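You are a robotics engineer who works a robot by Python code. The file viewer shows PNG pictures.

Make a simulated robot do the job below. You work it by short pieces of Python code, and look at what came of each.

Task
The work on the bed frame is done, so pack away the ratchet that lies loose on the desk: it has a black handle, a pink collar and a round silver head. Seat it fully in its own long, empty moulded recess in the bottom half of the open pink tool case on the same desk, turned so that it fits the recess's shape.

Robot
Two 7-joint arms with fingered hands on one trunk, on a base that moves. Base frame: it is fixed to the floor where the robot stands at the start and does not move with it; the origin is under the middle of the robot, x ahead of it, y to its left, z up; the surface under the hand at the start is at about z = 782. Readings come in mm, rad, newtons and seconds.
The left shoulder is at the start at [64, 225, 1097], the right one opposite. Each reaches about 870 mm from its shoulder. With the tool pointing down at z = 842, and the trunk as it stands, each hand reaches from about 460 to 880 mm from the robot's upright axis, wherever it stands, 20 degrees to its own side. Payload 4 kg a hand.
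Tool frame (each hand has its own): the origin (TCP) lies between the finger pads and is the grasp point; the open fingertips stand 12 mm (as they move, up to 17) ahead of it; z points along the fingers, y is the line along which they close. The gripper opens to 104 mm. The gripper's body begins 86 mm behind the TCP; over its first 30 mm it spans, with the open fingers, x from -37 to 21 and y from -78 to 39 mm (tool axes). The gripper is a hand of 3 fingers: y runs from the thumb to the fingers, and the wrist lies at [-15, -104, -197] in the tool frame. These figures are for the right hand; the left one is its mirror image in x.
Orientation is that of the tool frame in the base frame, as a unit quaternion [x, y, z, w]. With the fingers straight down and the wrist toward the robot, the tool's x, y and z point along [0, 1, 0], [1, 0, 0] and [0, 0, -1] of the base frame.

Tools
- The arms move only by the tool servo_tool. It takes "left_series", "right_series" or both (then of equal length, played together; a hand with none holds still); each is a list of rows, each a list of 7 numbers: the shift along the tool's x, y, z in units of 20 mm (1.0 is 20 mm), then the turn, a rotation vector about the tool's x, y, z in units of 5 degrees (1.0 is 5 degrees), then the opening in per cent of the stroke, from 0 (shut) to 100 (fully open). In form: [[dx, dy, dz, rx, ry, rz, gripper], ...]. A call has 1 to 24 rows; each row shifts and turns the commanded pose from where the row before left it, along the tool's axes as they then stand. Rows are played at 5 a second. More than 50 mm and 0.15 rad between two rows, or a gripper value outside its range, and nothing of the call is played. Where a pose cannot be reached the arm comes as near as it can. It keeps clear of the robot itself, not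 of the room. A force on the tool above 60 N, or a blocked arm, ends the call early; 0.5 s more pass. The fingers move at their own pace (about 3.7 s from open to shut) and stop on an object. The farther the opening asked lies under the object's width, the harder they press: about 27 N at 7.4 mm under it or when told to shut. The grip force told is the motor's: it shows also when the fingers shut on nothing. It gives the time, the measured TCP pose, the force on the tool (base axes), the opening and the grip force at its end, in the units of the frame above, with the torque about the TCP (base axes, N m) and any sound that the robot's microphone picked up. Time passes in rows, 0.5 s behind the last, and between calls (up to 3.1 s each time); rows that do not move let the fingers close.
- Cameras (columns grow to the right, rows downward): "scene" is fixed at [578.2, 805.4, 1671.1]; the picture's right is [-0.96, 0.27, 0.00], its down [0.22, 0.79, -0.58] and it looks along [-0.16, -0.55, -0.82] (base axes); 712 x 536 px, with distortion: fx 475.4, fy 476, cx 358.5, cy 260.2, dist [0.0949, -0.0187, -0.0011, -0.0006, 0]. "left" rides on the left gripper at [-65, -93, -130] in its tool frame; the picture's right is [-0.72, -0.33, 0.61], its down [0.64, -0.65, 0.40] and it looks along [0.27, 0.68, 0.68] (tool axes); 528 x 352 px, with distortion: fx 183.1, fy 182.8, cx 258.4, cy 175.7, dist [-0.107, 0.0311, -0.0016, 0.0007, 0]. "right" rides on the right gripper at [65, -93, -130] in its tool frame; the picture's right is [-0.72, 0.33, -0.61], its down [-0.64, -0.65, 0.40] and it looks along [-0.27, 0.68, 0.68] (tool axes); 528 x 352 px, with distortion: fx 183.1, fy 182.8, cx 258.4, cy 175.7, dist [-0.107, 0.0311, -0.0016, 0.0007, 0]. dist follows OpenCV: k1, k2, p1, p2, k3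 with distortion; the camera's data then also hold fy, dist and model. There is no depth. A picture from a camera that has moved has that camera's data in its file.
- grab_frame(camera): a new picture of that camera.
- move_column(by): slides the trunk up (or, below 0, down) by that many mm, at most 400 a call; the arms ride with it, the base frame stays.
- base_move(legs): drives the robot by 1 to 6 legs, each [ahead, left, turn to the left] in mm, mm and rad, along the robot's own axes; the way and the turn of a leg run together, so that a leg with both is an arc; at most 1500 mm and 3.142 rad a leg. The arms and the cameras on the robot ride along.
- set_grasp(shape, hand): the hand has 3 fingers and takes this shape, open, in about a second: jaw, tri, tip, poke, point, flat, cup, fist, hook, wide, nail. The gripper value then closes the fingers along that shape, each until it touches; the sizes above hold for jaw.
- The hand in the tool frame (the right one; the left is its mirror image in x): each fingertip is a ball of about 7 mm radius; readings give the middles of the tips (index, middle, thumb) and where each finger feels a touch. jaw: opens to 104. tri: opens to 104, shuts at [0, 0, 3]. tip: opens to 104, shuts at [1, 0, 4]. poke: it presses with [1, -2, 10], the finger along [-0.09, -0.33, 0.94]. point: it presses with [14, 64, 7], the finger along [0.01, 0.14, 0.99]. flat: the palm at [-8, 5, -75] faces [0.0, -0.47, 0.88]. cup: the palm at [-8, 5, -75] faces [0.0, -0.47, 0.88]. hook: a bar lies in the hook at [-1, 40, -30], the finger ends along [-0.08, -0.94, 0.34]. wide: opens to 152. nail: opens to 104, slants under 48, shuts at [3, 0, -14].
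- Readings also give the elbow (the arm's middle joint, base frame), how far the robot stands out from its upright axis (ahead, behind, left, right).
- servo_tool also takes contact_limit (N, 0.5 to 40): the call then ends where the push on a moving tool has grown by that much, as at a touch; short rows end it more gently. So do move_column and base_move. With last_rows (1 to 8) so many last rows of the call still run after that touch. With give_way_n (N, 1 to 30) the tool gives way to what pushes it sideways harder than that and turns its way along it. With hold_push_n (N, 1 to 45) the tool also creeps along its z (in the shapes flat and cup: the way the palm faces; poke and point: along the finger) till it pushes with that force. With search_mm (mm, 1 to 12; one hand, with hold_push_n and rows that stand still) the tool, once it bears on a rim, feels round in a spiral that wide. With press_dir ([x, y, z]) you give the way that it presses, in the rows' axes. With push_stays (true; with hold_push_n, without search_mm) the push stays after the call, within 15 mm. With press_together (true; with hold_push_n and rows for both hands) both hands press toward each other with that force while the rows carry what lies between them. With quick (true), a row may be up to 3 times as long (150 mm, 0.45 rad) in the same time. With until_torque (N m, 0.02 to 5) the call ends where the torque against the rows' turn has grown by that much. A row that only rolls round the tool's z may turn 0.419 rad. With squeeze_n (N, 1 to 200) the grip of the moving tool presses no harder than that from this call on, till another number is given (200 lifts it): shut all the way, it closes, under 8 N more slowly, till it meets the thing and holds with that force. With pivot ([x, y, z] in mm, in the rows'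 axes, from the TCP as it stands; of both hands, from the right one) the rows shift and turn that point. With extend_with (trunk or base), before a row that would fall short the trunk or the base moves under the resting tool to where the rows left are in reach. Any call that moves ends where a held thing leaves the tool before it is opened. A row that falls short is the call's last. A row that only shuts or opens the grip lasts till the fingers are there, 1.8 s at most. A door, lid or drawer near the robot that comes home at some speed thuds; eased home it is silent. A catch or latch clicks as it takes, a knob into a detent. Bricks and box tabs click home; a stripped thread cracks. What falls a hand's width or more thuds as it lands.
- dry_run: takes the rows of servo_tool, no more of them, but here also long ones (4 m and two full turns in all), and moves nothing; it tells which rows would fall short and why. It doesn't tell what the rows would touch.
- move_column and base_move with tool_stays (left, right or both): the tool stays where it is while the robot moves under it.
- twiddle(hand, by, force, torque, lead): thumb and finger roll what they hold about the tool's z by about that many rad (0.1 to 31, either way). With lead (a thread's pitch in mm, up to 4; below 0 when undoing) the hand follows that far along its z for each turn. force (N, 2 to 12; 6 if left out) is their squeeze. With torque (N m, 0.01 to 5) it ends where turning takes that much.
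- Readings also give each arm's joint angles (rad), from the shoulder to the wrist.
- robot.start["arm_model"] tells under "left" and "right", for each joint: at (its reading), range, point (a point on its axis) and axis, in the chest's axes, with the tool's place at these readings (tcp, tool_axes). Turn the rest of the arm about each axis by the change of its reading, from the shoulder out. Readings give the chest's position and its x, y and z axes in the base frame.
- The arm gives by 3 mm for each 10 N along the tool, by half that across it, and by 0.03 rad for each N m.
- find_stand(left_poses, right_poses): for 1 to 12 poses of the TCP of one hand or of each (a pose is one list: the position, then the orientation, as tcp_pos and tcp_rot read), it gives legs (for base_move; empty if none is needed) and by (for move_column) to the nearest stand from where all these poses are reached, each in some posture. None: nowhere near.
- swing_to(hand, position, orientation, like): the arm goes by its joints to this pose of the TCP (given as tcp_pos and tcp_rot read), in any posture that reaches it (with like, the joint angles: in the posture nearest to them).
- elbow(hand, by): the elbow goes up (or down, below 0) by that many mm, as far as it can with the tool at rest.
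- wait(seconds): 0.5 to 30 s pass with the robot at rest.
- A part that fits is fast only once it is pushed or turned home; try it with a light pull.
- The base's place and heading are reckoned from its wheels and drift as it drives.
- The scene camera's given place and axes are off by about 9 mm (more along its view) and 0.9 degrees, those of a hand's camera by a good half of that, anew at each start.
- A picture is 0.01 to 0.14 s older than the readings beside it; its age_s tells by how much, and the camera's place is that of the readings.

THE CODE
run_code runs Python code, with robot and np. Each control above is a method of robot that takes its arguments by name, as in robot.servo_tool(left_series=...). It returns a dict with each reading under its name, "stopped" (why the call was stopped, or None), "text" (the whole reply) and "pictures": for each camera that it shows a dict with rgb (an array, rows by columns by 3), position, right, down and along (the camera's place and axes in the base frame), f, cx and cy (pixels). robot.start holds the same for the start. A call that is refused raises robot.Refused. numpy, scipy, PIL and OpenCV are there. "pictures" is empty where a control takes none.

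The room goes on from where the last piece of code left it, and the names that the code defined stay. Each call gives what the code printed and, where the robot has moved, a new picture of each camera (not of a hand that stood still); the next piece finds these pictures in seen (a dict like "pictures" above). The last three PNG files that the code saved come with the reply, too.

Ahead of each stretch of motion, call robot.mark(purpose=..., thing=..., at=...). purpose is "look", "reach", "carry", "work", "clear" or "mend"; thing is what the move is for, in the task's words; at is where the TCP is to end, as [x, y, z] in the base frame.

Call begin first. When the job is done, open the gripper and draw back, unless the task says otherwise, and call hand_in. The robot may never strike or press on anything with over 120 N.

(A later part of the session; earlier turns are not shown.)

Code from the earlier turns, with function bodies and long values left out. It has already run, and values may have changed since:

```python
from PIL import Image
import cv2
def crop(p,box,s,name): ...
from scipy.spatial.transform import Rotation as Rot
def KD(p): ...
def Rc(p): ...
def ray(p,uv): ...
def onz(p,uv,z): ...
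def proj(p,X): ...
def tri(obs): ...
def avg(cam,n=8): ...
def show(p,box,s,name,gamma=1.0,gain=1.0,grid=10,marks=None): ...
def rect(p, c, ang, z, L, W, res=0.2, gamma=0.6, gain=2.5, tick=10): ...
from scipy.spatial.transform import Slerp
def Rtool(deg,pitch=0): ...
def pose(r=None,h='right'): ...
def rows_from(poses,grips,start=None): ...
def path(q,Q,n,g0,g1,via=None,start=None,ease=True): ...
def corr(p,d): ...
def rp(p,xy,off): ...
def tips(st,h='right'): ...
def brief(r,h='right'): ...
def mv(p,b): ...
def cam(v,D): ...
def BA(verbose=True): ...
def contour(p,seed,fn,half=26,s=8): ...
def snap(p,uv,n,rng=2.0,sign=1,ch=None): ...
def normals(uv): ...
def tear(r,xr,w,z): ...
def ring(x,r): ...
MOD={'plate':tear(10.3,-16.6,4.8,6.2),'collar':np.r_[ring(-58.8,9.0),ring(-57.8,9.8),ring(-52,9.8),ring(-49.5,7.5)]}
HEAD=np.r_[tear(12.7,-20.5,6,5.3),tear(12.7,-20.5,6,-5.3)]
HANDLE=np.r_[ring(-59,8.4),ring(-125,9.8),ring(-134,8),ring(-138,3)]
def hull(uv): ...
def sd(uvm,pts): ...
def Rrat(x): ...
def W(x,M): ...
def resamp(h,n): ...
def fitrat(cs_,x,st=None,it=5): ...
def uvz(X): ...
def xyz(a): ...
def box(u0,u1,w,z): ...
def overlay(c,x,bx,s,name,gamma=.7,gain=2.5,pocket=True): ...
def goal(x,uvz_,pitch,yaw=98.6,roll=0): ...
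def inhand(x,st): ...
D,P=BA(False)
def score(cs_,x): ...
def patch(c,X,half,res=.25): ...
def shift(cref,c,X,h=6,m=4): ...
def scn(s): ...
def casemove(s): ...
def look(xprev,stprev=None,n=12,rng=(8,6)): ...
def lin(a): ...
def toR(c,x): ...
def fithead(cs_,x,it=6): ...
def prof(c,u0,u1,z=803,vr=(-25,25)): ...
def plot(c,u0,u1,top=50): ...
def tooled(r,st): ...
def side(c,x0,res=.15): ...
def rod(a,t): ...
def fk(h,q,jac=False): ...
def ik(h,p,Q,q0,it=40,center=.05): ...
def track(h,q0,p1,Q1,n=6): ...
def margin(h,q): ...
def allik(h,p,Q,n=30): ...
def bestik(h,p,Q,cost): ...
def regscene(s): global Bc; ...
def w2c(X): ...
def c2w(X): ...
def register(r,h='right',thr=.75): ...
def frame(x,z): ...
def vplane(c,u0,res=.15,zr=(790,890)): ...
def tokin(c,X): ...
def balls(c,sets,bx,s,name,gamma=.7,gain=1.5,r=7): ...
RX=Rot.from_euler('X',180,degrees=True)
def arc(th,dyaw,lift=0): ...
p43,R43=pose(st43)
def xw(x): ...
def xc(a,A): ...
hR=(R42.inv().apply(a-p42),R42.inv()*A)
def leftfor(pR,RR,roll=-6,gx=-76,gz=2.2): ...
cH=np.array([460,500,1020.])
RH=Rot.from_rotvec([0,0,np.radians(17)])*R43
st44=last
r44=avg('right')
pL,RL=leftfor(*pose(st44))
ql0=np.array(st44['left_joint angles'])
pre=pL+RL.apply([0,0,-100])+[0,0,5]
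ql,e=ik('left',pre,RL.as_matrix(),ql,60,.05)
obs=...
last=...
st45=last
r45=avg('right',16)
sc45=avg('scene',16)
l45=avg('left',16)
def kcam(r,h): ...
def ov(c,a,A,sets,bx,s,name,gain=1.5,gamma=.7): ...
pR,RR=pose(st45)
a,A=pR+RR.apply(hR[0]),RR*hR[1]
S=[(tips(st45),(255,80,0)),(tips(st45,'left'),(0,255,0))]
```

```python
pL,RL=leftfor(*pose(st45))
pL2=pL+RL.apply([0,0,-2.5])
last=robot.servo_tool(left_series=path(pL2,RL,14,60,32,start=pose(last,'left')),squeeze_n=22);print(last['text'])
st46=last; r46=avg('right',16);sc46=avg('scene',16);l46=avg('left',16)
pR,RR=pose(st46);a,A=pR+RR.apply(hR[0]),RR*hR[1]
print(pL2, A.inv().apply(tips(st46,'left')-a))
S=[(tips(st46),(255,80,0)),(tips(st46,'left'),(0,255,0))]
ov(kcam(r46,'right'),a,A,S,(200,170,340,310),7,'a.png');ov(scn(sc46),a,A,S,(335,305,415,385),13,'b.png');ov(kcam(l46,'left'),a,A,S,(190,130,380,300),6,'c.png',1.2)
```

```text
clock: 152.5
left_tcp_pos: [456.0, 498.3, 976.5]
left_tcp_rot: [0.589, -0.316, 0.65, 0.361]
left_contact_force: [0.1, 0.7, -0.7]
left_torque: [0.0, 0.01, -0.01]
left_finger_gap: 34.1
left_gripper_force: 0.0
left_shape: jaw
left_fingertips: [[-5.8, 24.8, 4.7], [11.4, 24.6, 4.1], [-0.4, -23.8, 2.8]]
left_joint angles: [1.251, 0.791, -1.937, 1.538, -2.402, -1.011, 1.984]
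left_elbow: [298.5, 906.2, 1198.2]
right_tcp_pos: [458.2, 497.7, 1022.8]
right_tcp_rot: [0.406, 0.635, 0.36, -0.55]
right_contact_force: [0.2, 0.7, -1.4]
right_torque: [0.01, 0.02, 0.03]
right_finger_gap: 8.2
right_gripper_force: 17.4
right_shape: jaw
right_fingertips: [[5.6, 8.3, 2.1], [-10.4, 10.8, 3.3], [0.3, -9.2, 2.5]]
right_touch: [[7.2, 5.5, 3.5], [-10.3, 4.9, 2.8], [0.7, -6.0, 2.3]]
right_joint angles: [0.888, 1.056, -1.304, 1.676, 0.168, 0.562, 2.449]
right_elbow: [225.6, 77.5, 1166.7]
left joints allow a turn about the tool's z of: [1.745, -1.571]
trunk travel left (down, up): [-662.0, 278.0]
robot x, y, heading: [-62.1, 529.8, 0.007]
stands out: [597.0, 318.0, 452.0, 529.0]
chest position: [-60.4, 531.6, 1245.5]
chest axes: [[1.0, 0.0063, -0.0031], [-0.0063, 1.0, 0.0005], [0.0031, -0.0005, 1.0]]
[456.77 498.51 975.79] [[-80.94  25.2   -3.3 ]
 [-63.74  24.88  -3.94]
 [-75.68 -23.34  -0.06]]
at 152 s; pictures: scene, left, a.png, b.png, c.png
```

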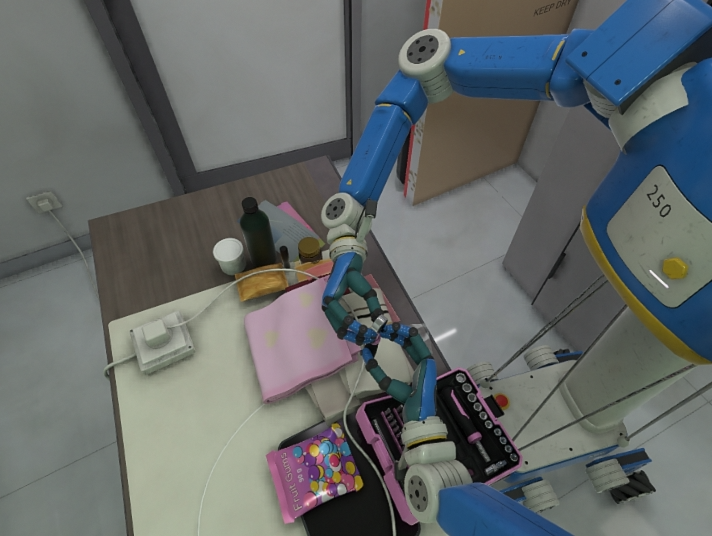

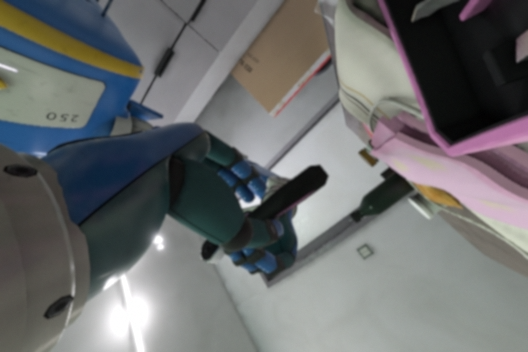

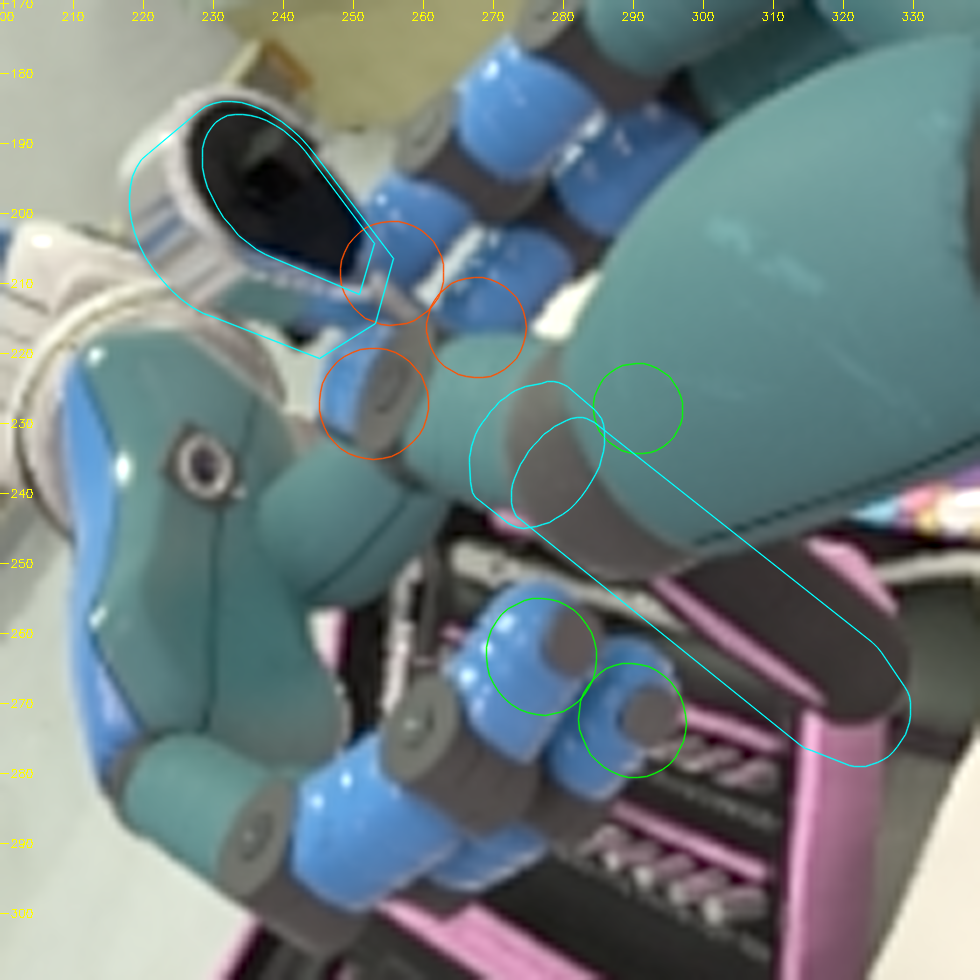

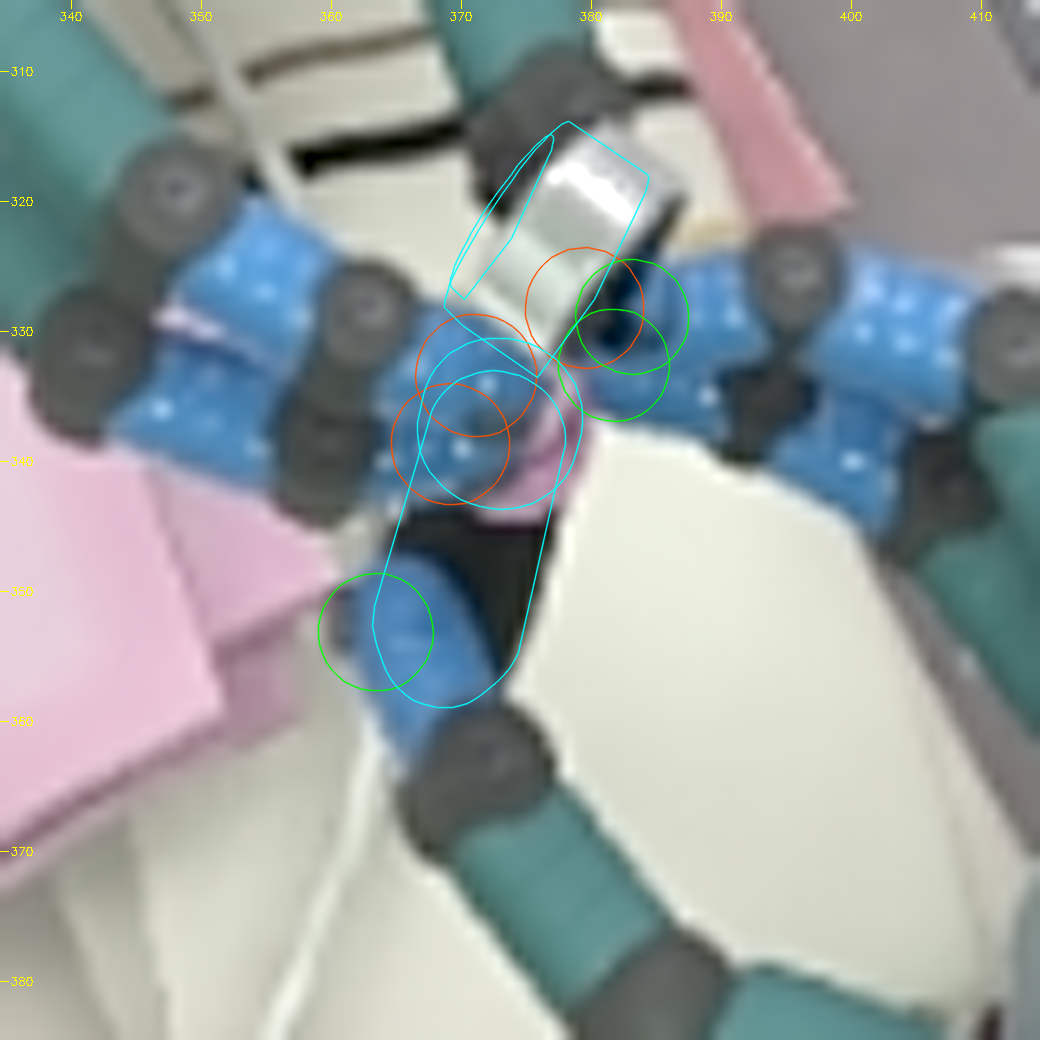

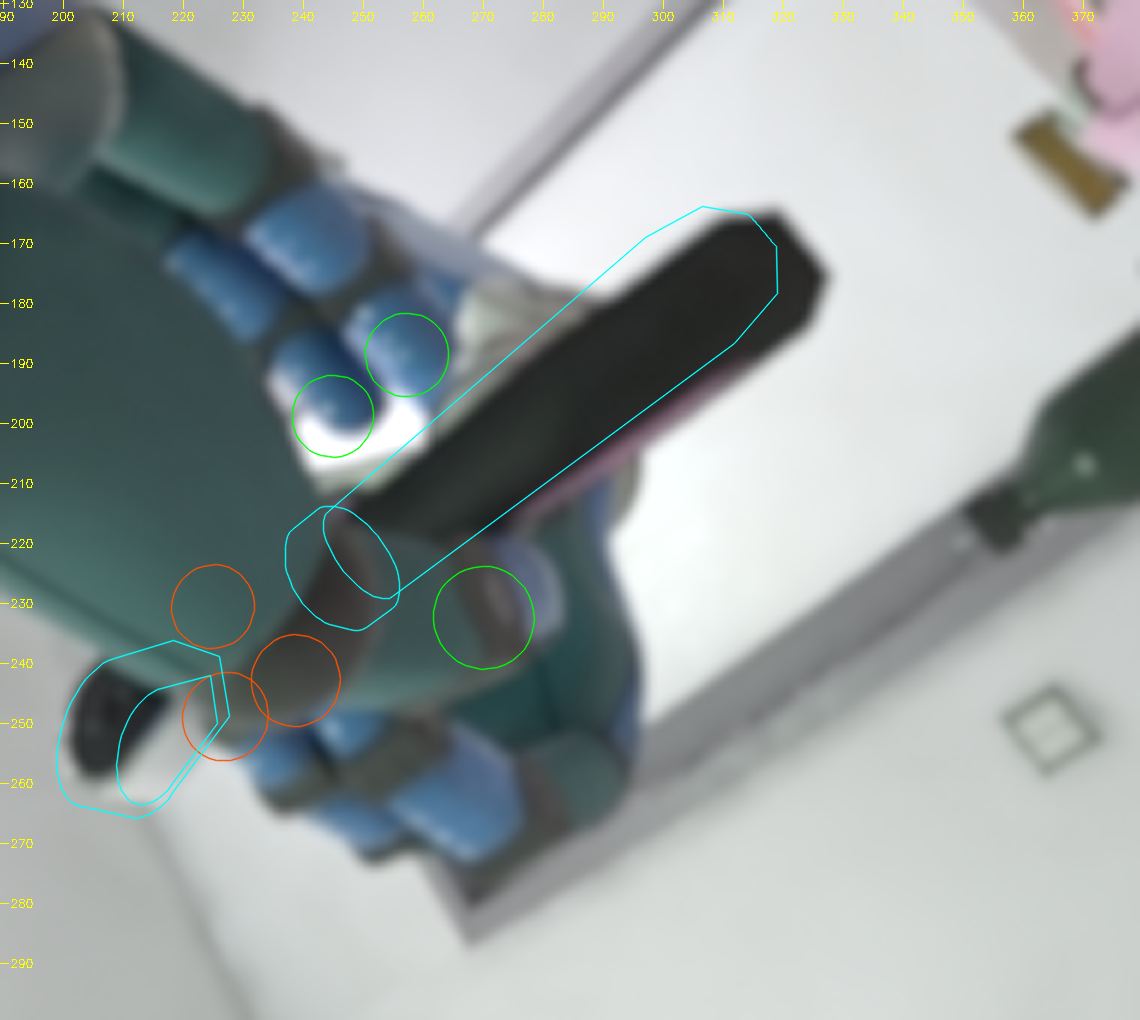

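```python
rows=[[0,-.05,.075,0,0,0,30],[0,-.05,.075,0,0,0,27],[0,0,0,0,0,0,24],[0,0,0,0,0,0,20],[0,0,0,0,0,0,16],[0,0,0,0,0,0,0],[0,0,0,0,0,0,0]]
last=robot.servo_tool(left_series=rows,squeeze_n=22);print(last['text'])
st47=last; r47=avg('right',16);sc47=avg('scene',16);l47=avg('left',16)
pR,RR=pose(st47);a,A=pR+RR.apply(hR[0]),RR*hR[1]
print(A.inv().apply(tips(st47,'left')-a))
S=[(tips(st47),(255,80,0)),(tips(st47,'left'),(0,255,0))]
ov(kcam(r47,'right'),a,A,S,(200,170,340,310),7,'a.png');ov(scn(sc47),a,A,S,(335,305,415,385),13,'b.png');ov(kcam(l47,'left'),a,A,S,(190,130,380,300),6,'c.png',1.2)
```

```text
clock: 154.2
left_tcp_pos: [460.2, 497.7, 977.1]
left_tcp_rot: [0.589, -0.316, 0.65, 0.361]
left_contact_force: [0.9, 1.0, 0.2]
left_mean force: [0.89, 0.27, 0.06]
left_torque: [0.0, 0.03, -0.02]
left_finger_gap: 20.2
left_gripper_force: 21.5
left_shape: jaw
left_fingertips: [[-4.9, 15.7, 3.2], [10.1, 16.1, 1.8], [-0.1, -12.3, 1.8]]
left_touch: [[-5.5, 12.3, 1.3], [11.1, 10.6, 2.5], [0.1, -7.8, 0.7]]
left_joint angles: [1.255, 0.784, -1.936, 1.525, -2.402, -1.014, 1.993]
left_elbow: [305.3, 905.8, 1198.7]
right_tcp_pos: [458.1, 497.7, 1022.8]
right_tcp_rot: [0.406, 0.635, 0.36, -0.55]
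right_contact_force: [-1.1, -0.3, -1.7]
right_mean force: [-0.73, -0.62, -1.65]
right_torque: [0.0, 0.03, 0.02]
right_finger_gap: 8.0
right_gripper_force: 17.0
right_shape: jaw
right_fingertips: [[5.3, 10.5, 3.0], [-10.4, 10.8, 3.3], [1.4, -8.7, 1.6]]
right_touch: [[6.7, 6.5, 2.5], [-11.6, 5.2, 2.5], [1.6, -4.0, 2.0]]
right_joint angles: [0.888, 1.056, -1.304, 1.676, 0.168, 0.562, 2.449]
right_elbow: [225.6, 77.5, 1166.7]
left joints allow a turn about the tool's z of: [1.745, -1.571]
trunk travel left (down, up): [-662.0, 278.0]
robot x, y, heading: [-62.1, 529.8, 0.007]
stands out: [597.0, 318.0, 450.0, 529.0]
chest position: [-60.4, 531.7, 1245.5]
chest axes: [[1.0, 0.0063, -0.003], [-0.0063, 1.0, 0.0004], [0.003, -0.0004, 1.0]]
[[-79.72  13.02  -0.63]
 [-64.73  13.23  -2.11]
 [-75.   -14.98   0.93]]
at 154 s; pictures: scene, left, a.png, b.png, c.png
```

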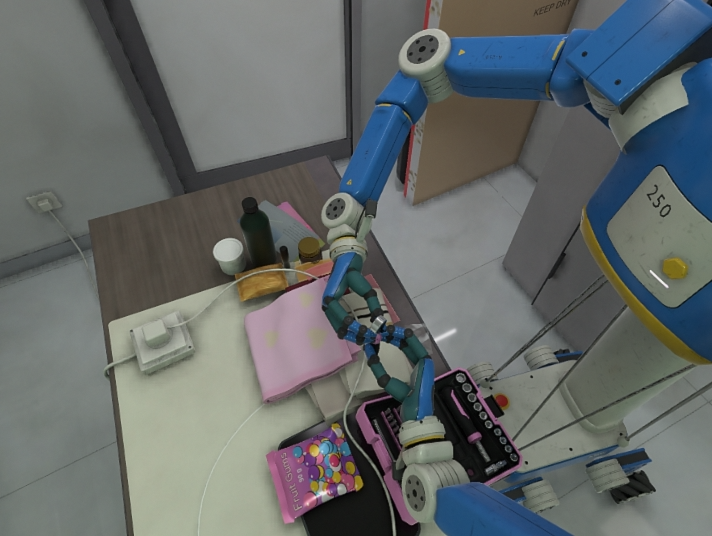

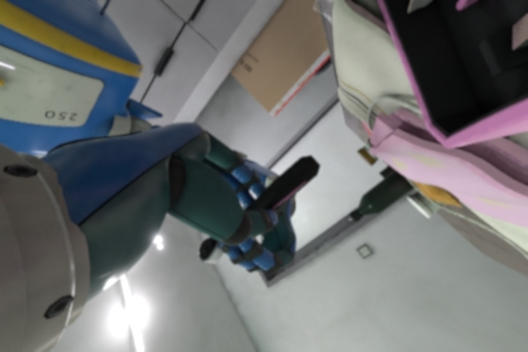

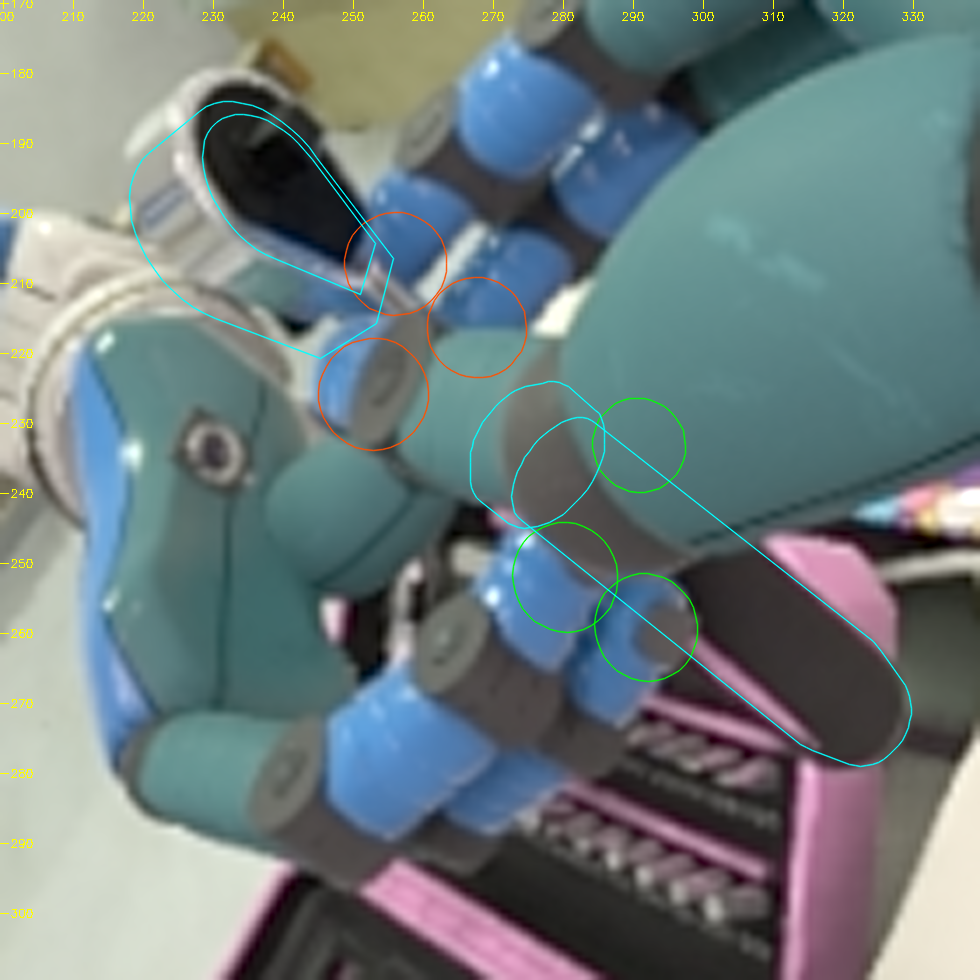

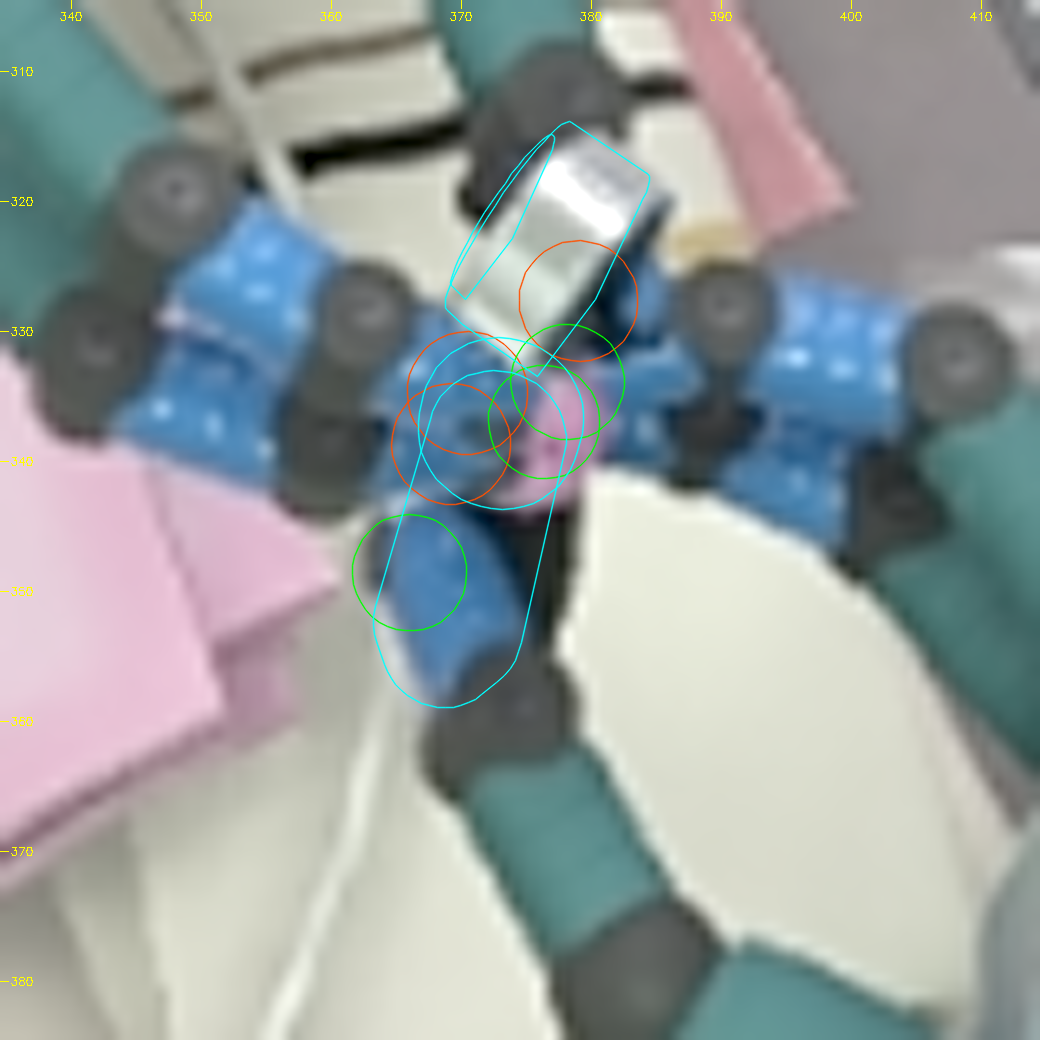

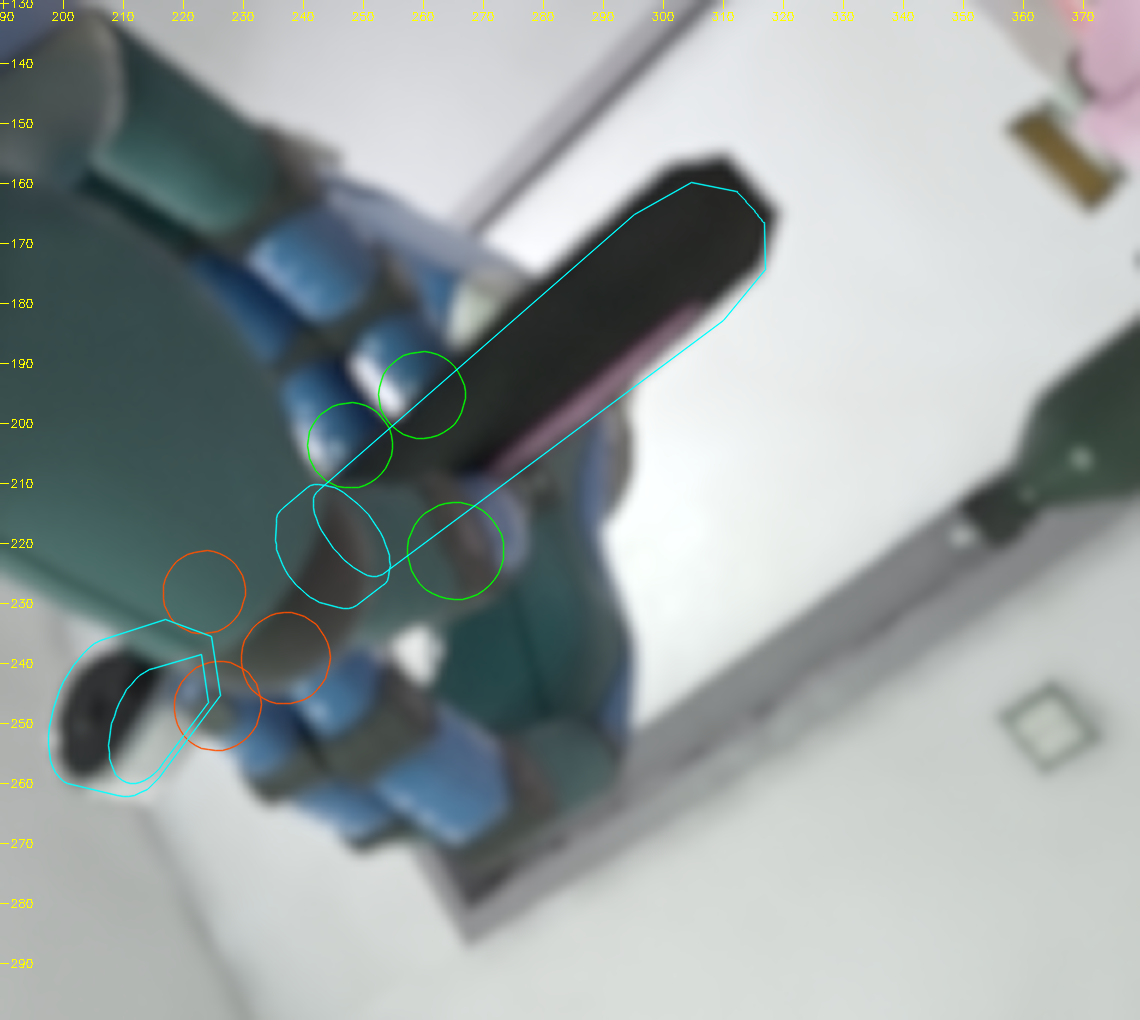

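```python
pR,RR=pose(last); endR=np.array([470,375,1045.])
robot.mark(purpose='clear',thing='ratchet',at=list(map(float,endR)))
rows=[[0,0,0,0,0,0,g] for g in (10,16,22)]+path(endR,RR,13,22,92,via=pR+RR.apply([0,0,-70]))
last=robot.servo_tool(right_series=rows);print(last['text'])
st48=last; r48=avg('right',16);sc48=avg('scene',16);l48=avg('left',16)
show(r48,(150,150,330,330),6,'a.png',.7,1.4);show(sc48,(335,305,415,385),13,'b.png',.7,1.4);show(l48,(180,130,340,290),6,'c.png',.7,1.2)
```

```text
clock: 159.2
left_tcp_pos: [459.3, 497.7, 975.5]
left_tcp_rot: [0.589, -0.316, 0.65, 0.361]
left_contact_force: [0.7, 0.2, 0.2]
left_torque: [0.0, 0.0, 0.01]
left_finger_gap: 19.9
left_gripper_force: 21.3
left_shape: jaw
left_fingertips: [[-4.9, 15.7, 3.2], [11.1, 15.5, 1.9], [-0.8, -11.7, 0.9]]
left_touch: [[-4.9, 11.3, 2.0], [10.2, 10.9, 1.7], [-0.1, -8.4, 1.5]]
left_joint angles: [1.253, 0.782, -1.936, 1.522, -2.402, -1.016, 1.993]
left_elbow: [304.1, 902.2, 1199.0]
right_tcp_pos: [470.6, 378.0, 1043.2]
right_tcp_rot: [0.406, 0.635, 0.36, -0.55]
right_contact_force: [0.3, -0.6, 0.1]
right_torque: [0.01, 0.0, 0.03]
right_finger_gap: 94.2
right_gripper_force: 0.1
right_shape: jaw
right_fingertips: [[5.9, 54.8, 4.0], [-11.0, 55.1, 4.0], [-0.4, -55.2, 2.2]]
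right_joint angles: [0.883, 1.253, -1.311, 1.567, 0.171, 0.86, 2.506]
right_elbow: [191.0, 38.8, 1205.8]
right joints allow a turn about the tool's z of: [0.524, -1.571]
trunk travel left (down, up): [-662.0, 278.0]
robot x, y, heading: [-62.1, 529.8, 0.007]
stands out: [617.0, 318.0, 450.0, 564.0]
chest position: [-60.5, 531.2, 1245.5]
chest axes: [[1.0, 0.0063, -0.003], [-0.0063, 1.0, 0.0008], [0.003, -0.0008, 1.0]]
at 159 s; pictures: scene, right, a.png, b.png, c.png
```

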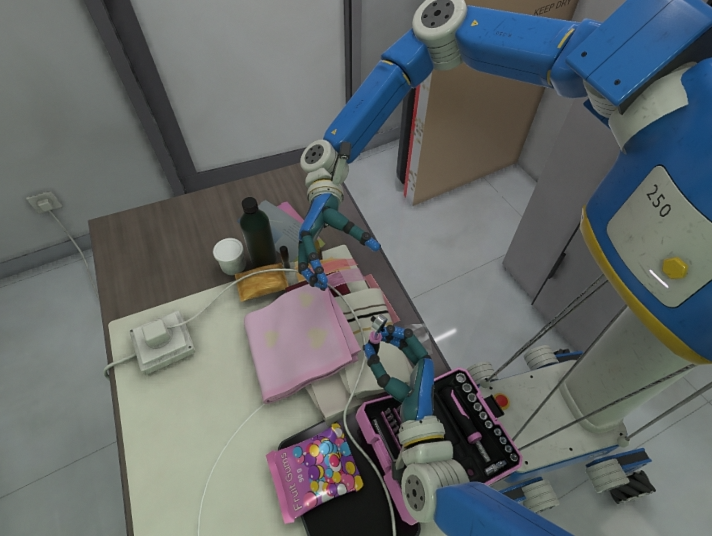

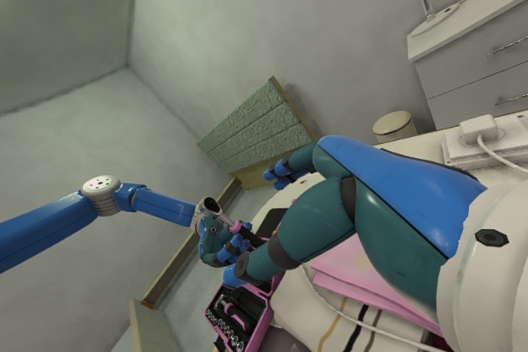

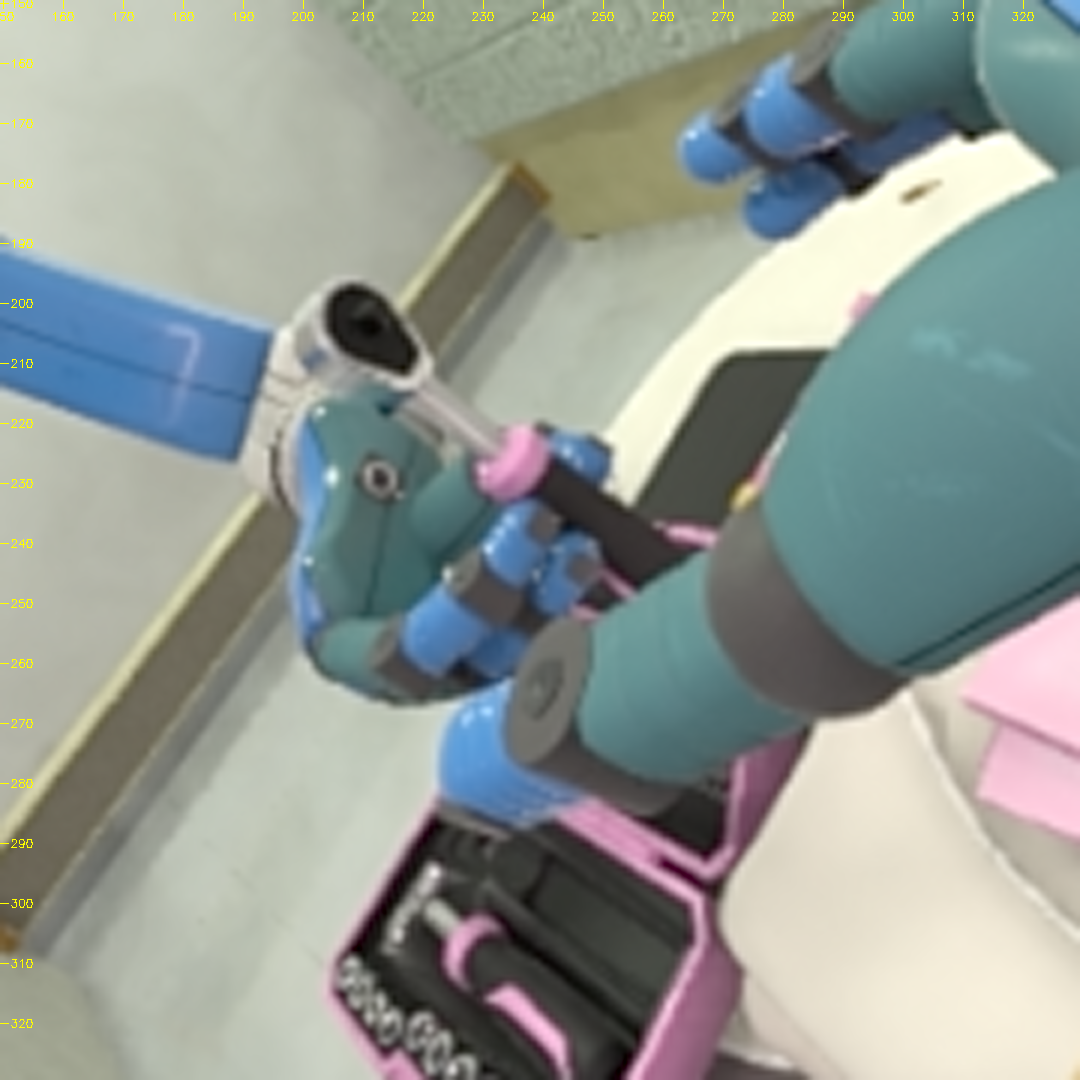

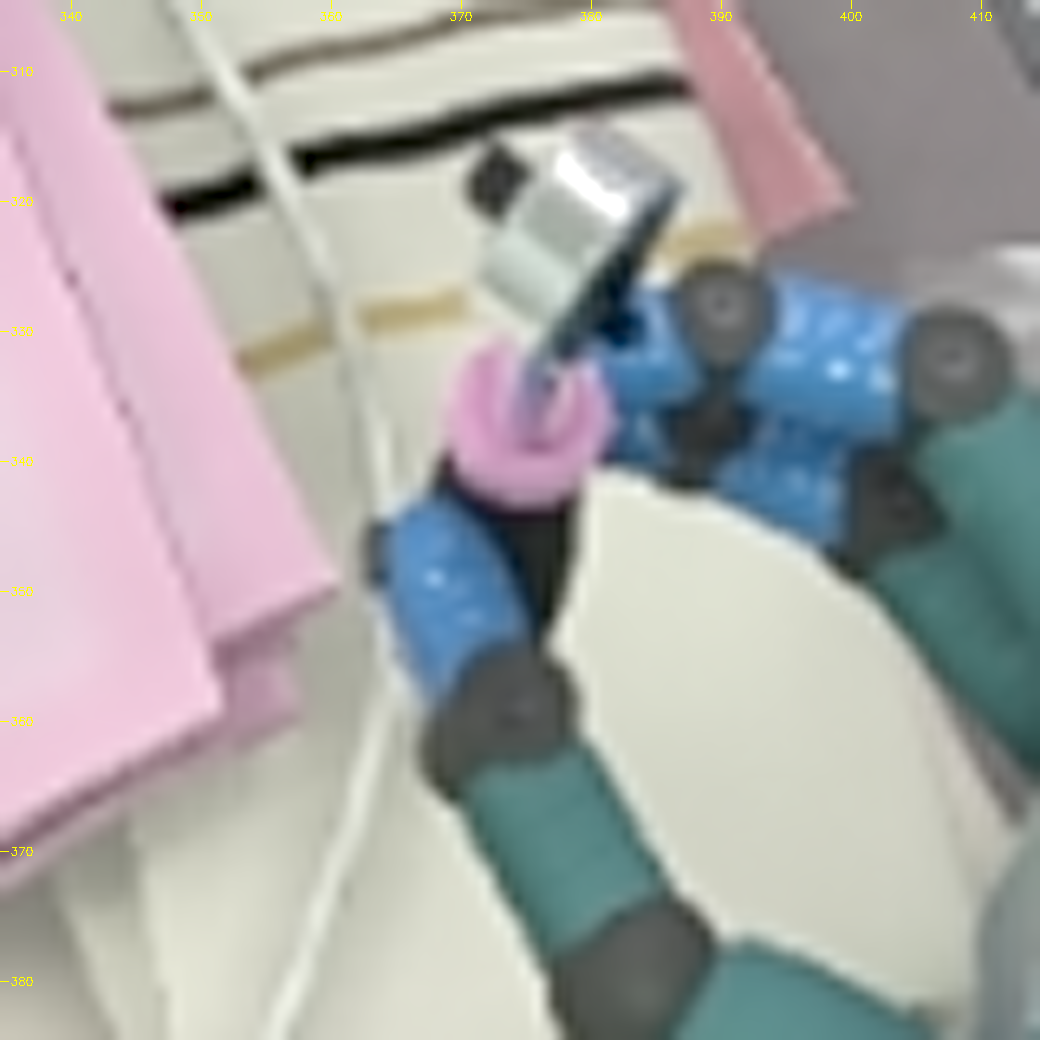

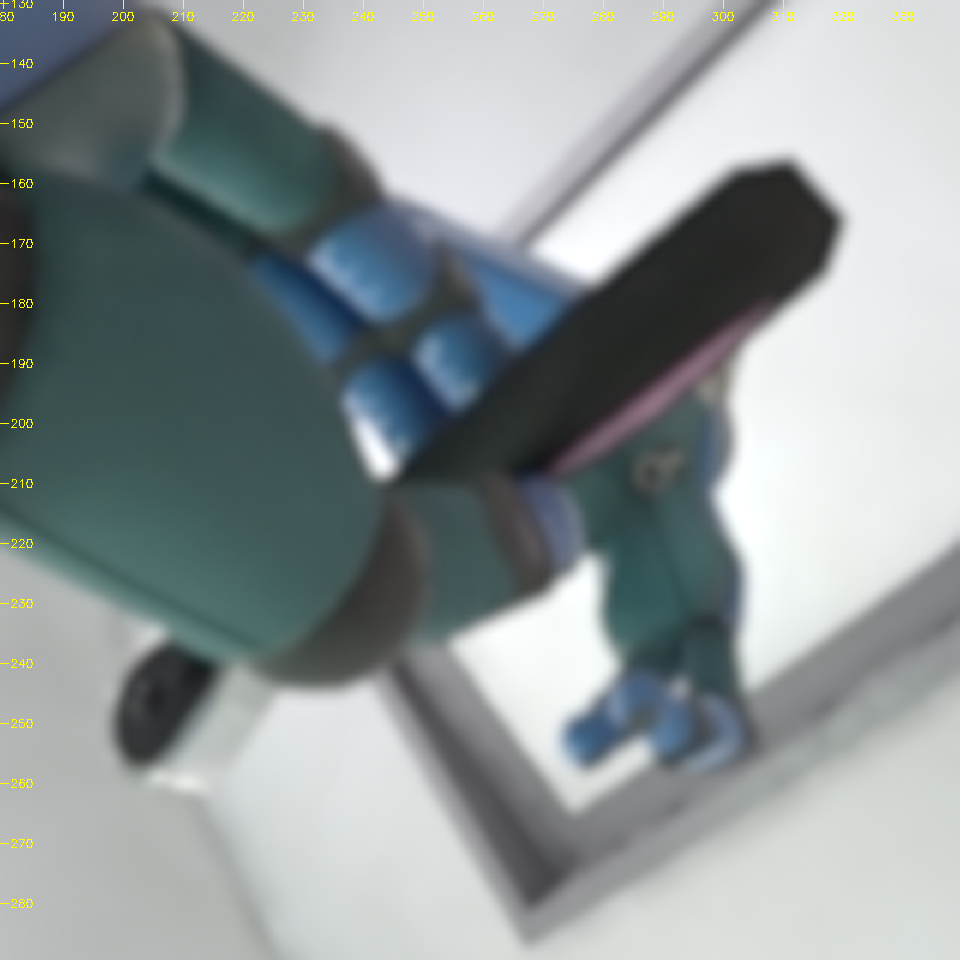

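```python
p48,R48=pose(st48,'left')
hL=(np.array([75.5,1.5,.5]),Rot.from_euler('X',6,degrees=True))
ov(scn(sc48),p48+R48.apply(hL[0]),R48*hL[1],[(tips(st48,'left'),(0,255,0))],(335,305,415,385),13,'b.png')
ov(kcam(l48,'left'),p48+R48.apply(hL[0]),R48*hL[1],[],(180,130,340,290),6,'c.png',1.2)
def goalL(hL,uvz_,pitch,yaw=98.7,roll=0):
    a,A=xw(np.r_[xyz(uvz_),yaw,pitch,roll]);A=A*RX
    R=A*hL[1].inv();return a-R.apply(hL[0]),R
pv,Rv=goalL(hL,[0,0,845],10);print(pv,np.degrees((Rv*R48.inv()).magnitude()))
q0=np.array(st48['left_joint angles'])
def simul(ps,q,pr=True):
    for i,(a,A) in enumerate(ps):
        q2,e=ik('left',a,A.as_matrix(),q,30,0.0);dq=abs(q2-q).max();q=q2;pts=fk('left',q)[2]
        if pr and i%2: print(a.round(),q,round(e,3),round(dq,2),'elb',pts[3].round(),'wr',pts[5].round(),'cam',(a+A.apply([-65,-93,-130])).round(),'g',A.inv().apply([0,0,-1]))
    return q
sl=Slerp([0,1],Rot.concatenate([R48,Rv]));via=np.array([440,590,1010.])
ps=[((1-s)**2*p48+2*s*(1-s)*via+s*s*pv,sl(min(1,s*1.0))) for s in (1-np.cos(np.pi*np.arange(1,25)/24))/2]
qe=simul(ps,q0)
print(robot.dry_run(left_series=rows_from(ps,[0]*24,(p48,R48)))['text'])
```

```text
[348.7  613.54 858.45] 161.2417590287564
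[459. 501. 977.] [ 1.24  0.79 -1.93  1.52 -2.38 -1.02  2.01] 0.0 0.02 elb [ 299.  904. 1195.] wr [433. 723. 967.] cam [463. 652. 894.] g [-0.99 -0.05 -0.1 ]
[456. 510. 979.] [ 1.19  0.84 -1.9   1.6  -2.28 -0.99  2.  ] 0.0 0.05 elb [ 288.  920. 1189.] wr [412. 728. 963.] cam [439. 657. 891.] g [-0.98 -0.16 -0.07]
[452. 523. 982.] [ 1.11  0.9  -1.84  1.72 -2.12 -0.93  1.96] 0.0 0.09 elb [ 269.  942. 1179.] wr [376. 732. 960.] cam [401. 659. 889.] g [-0.94 -0.33 -0.01]
[445. 540. 981.] [ 1.    0.97 -1.75  1.88 -1.88 -0.87  1.88] 0.0 0.13 elb [ 244.  965. 1163.] wr [330. 730. 962.] cam [353. 655. 892.] g [-0.85 -0.51  0.11]
[435. 557. 976.] [ 0.86  1.01 -1.66  2.04 -1.54 -0.86  1.72] 0.0 0.18 elb [ 217.  982. 1144.] wr [281. 719. 971.] cam [302. 640. 904.] g [-0.7  -0.66  0.27]
[422. 573. 963.] [ 0.76  1.01 -1.58  2.18 -1.16 -0.96  1.57] 0.0 0.19 elb [ 199.  988. 1125.] wr [240. 700. 988.] cam [260. 618. 925.] g [-0.49 -0.73  0.47]
[406. 587. 945.] [ 0.7   0.97 -1.52  2.28 -0.83 -1.13  1.5 ] 0.0 0.16 elb [ 190.  983. 1107.] wr [ 212.  678. 1008.] cam [234. 594. 949.] g [-0.28 -0.69  0.67]
[390. 597. 923.] [ 0.65  0.92 -1.45  2.34 -0.55 -1.3   1.53] 0.0 0.13 elb [ 186.  974. 1089.] wr [ 201.  660. 1026.] cam [226. 574. 970.] g [-0.09 -0.57  0.82]
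[374. 605. 899.] [ 0.6   0.87 -1.37  2.35 -0.33 -1.42  1.59] 0.0 0.1 elb [ 181.  966. 1074.] wr [ 203.  648. 1036.] cam [230. 561. 983.] g [ 0.05 -0.4   0.91]
[361. 610. 878.] [ 0.56  0.84 -1.31  2.33 -0.17 -1.48  1.66] 0.0 0.08 elb [ 175.  961. 1062.] wr [ 209.  642. 1040.] cam [240. 555. 988.] g [ 0.13 -0.25  0.96]
[352. 613. 864.] [ 0.54  0.83 -1.26  2.31 -0.06 -1.5   1.71] 0.0 0.04 elb [ 170.  958. 1055.] wr [ 216.  640. 1039.] cam [248. 554. 988.] g [ 0.16 -0.14  0.98]
[349. 614. 858.] [ 0.53  0.82 -1.25  2.31 -0.03 -1.51  1.72] 0.0 0.01 elb [ 168.  957. 1053.] wr [ 218.  640. 1038.] cam [251. 554. 987.] g [ 0.17 -0.1   0.98]
every row is in reach
left fingertips at the last pose, as now bent (base frame): [[366.0, 612.0, 859.0], [363.0, 627.0, 856.0], [336.0, 612.0, 857.0]]
at 159 s; pictures: scene, b.png, c.png
```

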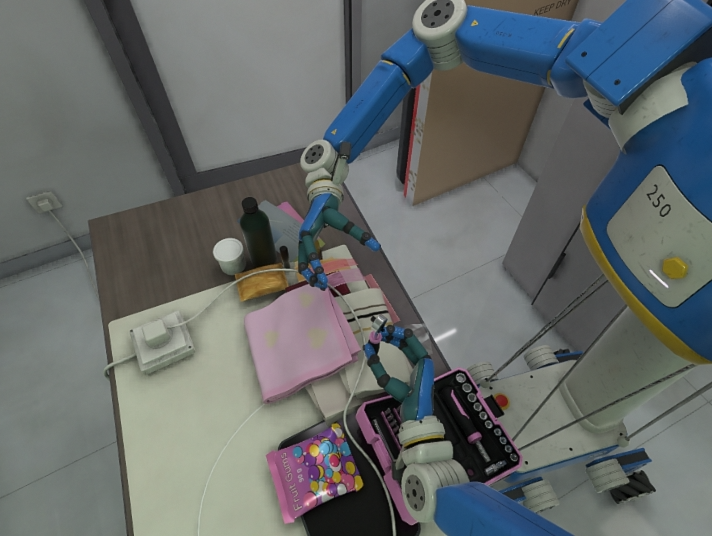

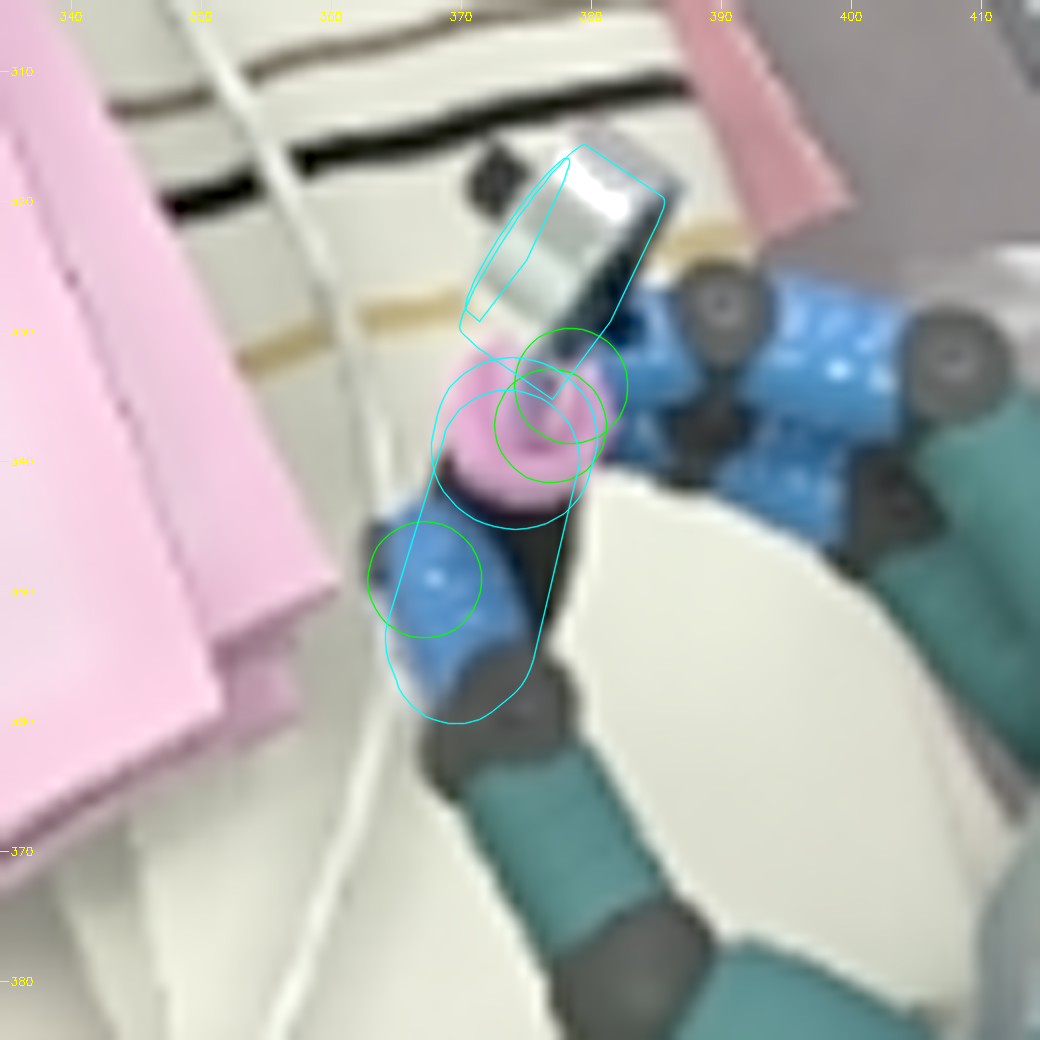

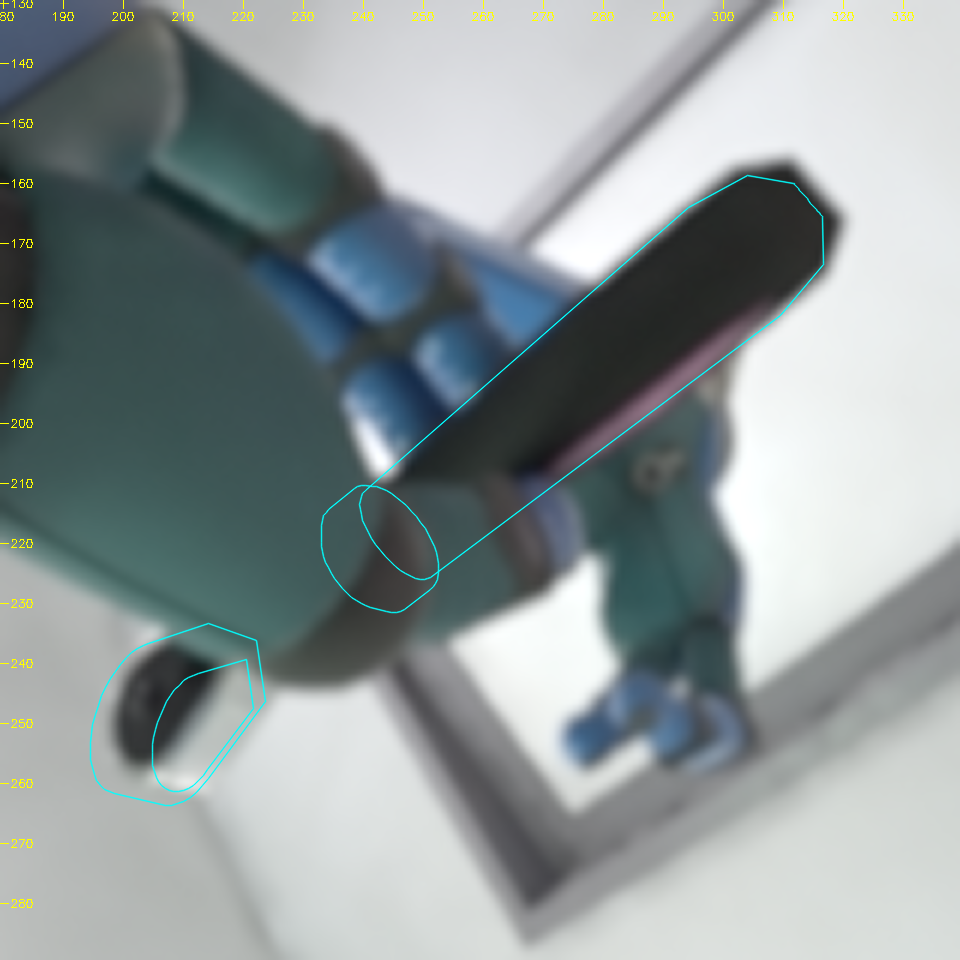

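```python
w=np.minimum(np.minimum(np.arange(24)+.5,23.5-np.arange(24))/4.5,1);ss=np.cumsum(w)/w.sum()
ps=[((1-s)**2*p48+2*s*(1-s)*via+s*s*pv,sl(min(1,s))) for s in ss]
rows=rows_from(ps,[0]*24,(p48,R48));print(max(np.radians(5*np.linalg.norm(r[3:6])) for r in rows))
robot.mark(purpose='carry',thing='ratchet',at=list(map(float,goalL(hL,[0,0,807],10)[0])))
last=robot.servo_tool(left_series=rows);brief(last,'left')
st49=last; r49=avg('right',16);sc49=avg('scene',16);l49=avg('left',16)
s49=regscene(sc49);c49=register(l49,'left',.6)
p49,R49=pose(st49,'left');x49=xc(p49+R49.apply(hL[0]),R49*hL[1]*RX);print(uvz(x49[:3]),x49[3:])
overlay(c49,x49,np.array([170,130,350,300]),6,'a.png',gain=1.3);overlay(s49,x49,np.array([420,400,510,495]),10,'b.png',gain=1.8)
```

```text
0.1439079334138176
stopped: None
clock: 164.3
left_tcp_pos: [348.9, 614.1, 858.5]
left_tcp_rot: [0.642, 0.76, -0.014, 0.097]
left_contact_force: [-0.2, 0.4, -2.0]
left_torque: [0.02, -0.02, -0.01]
left_finger_gap: 19.5
left_gripper_force: 21.3
left_shape: jaw
left_fingertips: [[-4.8, 14.4, 2.7], [10.9, 14.9, 2.1], [-0.8, -12.8, 1.8]]
left_touch: [[-4.3, 10.6, 2.3], [11.0, 10.4, 2.5], [0.0, -8.9, 2.2]]
left_joint angles: [0.552, 0.822, -1.279, 2.314, -0.033, -1.529, 1.742]
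left_elbow: [172.8, 960.4, 1060.7]
left joints allow a turn about the tool's z of: [4.363, -0.698]
robot x, y, heading: [-62.1, 529.8, 0.007]
stands out: [617.0, 318.0, 490.0, 563.0]
scene reg 11 case origin [2.26 0.36] yaw 99.24
reg 12 [-1.22  6.02 -3.07  1.29 -1.16 -0.01] 0.54
[  0.58  -0.36 845.67] [98.68  9.53 -0.01]
at 164 s; pictures: scene, left, a.png, b.png
```

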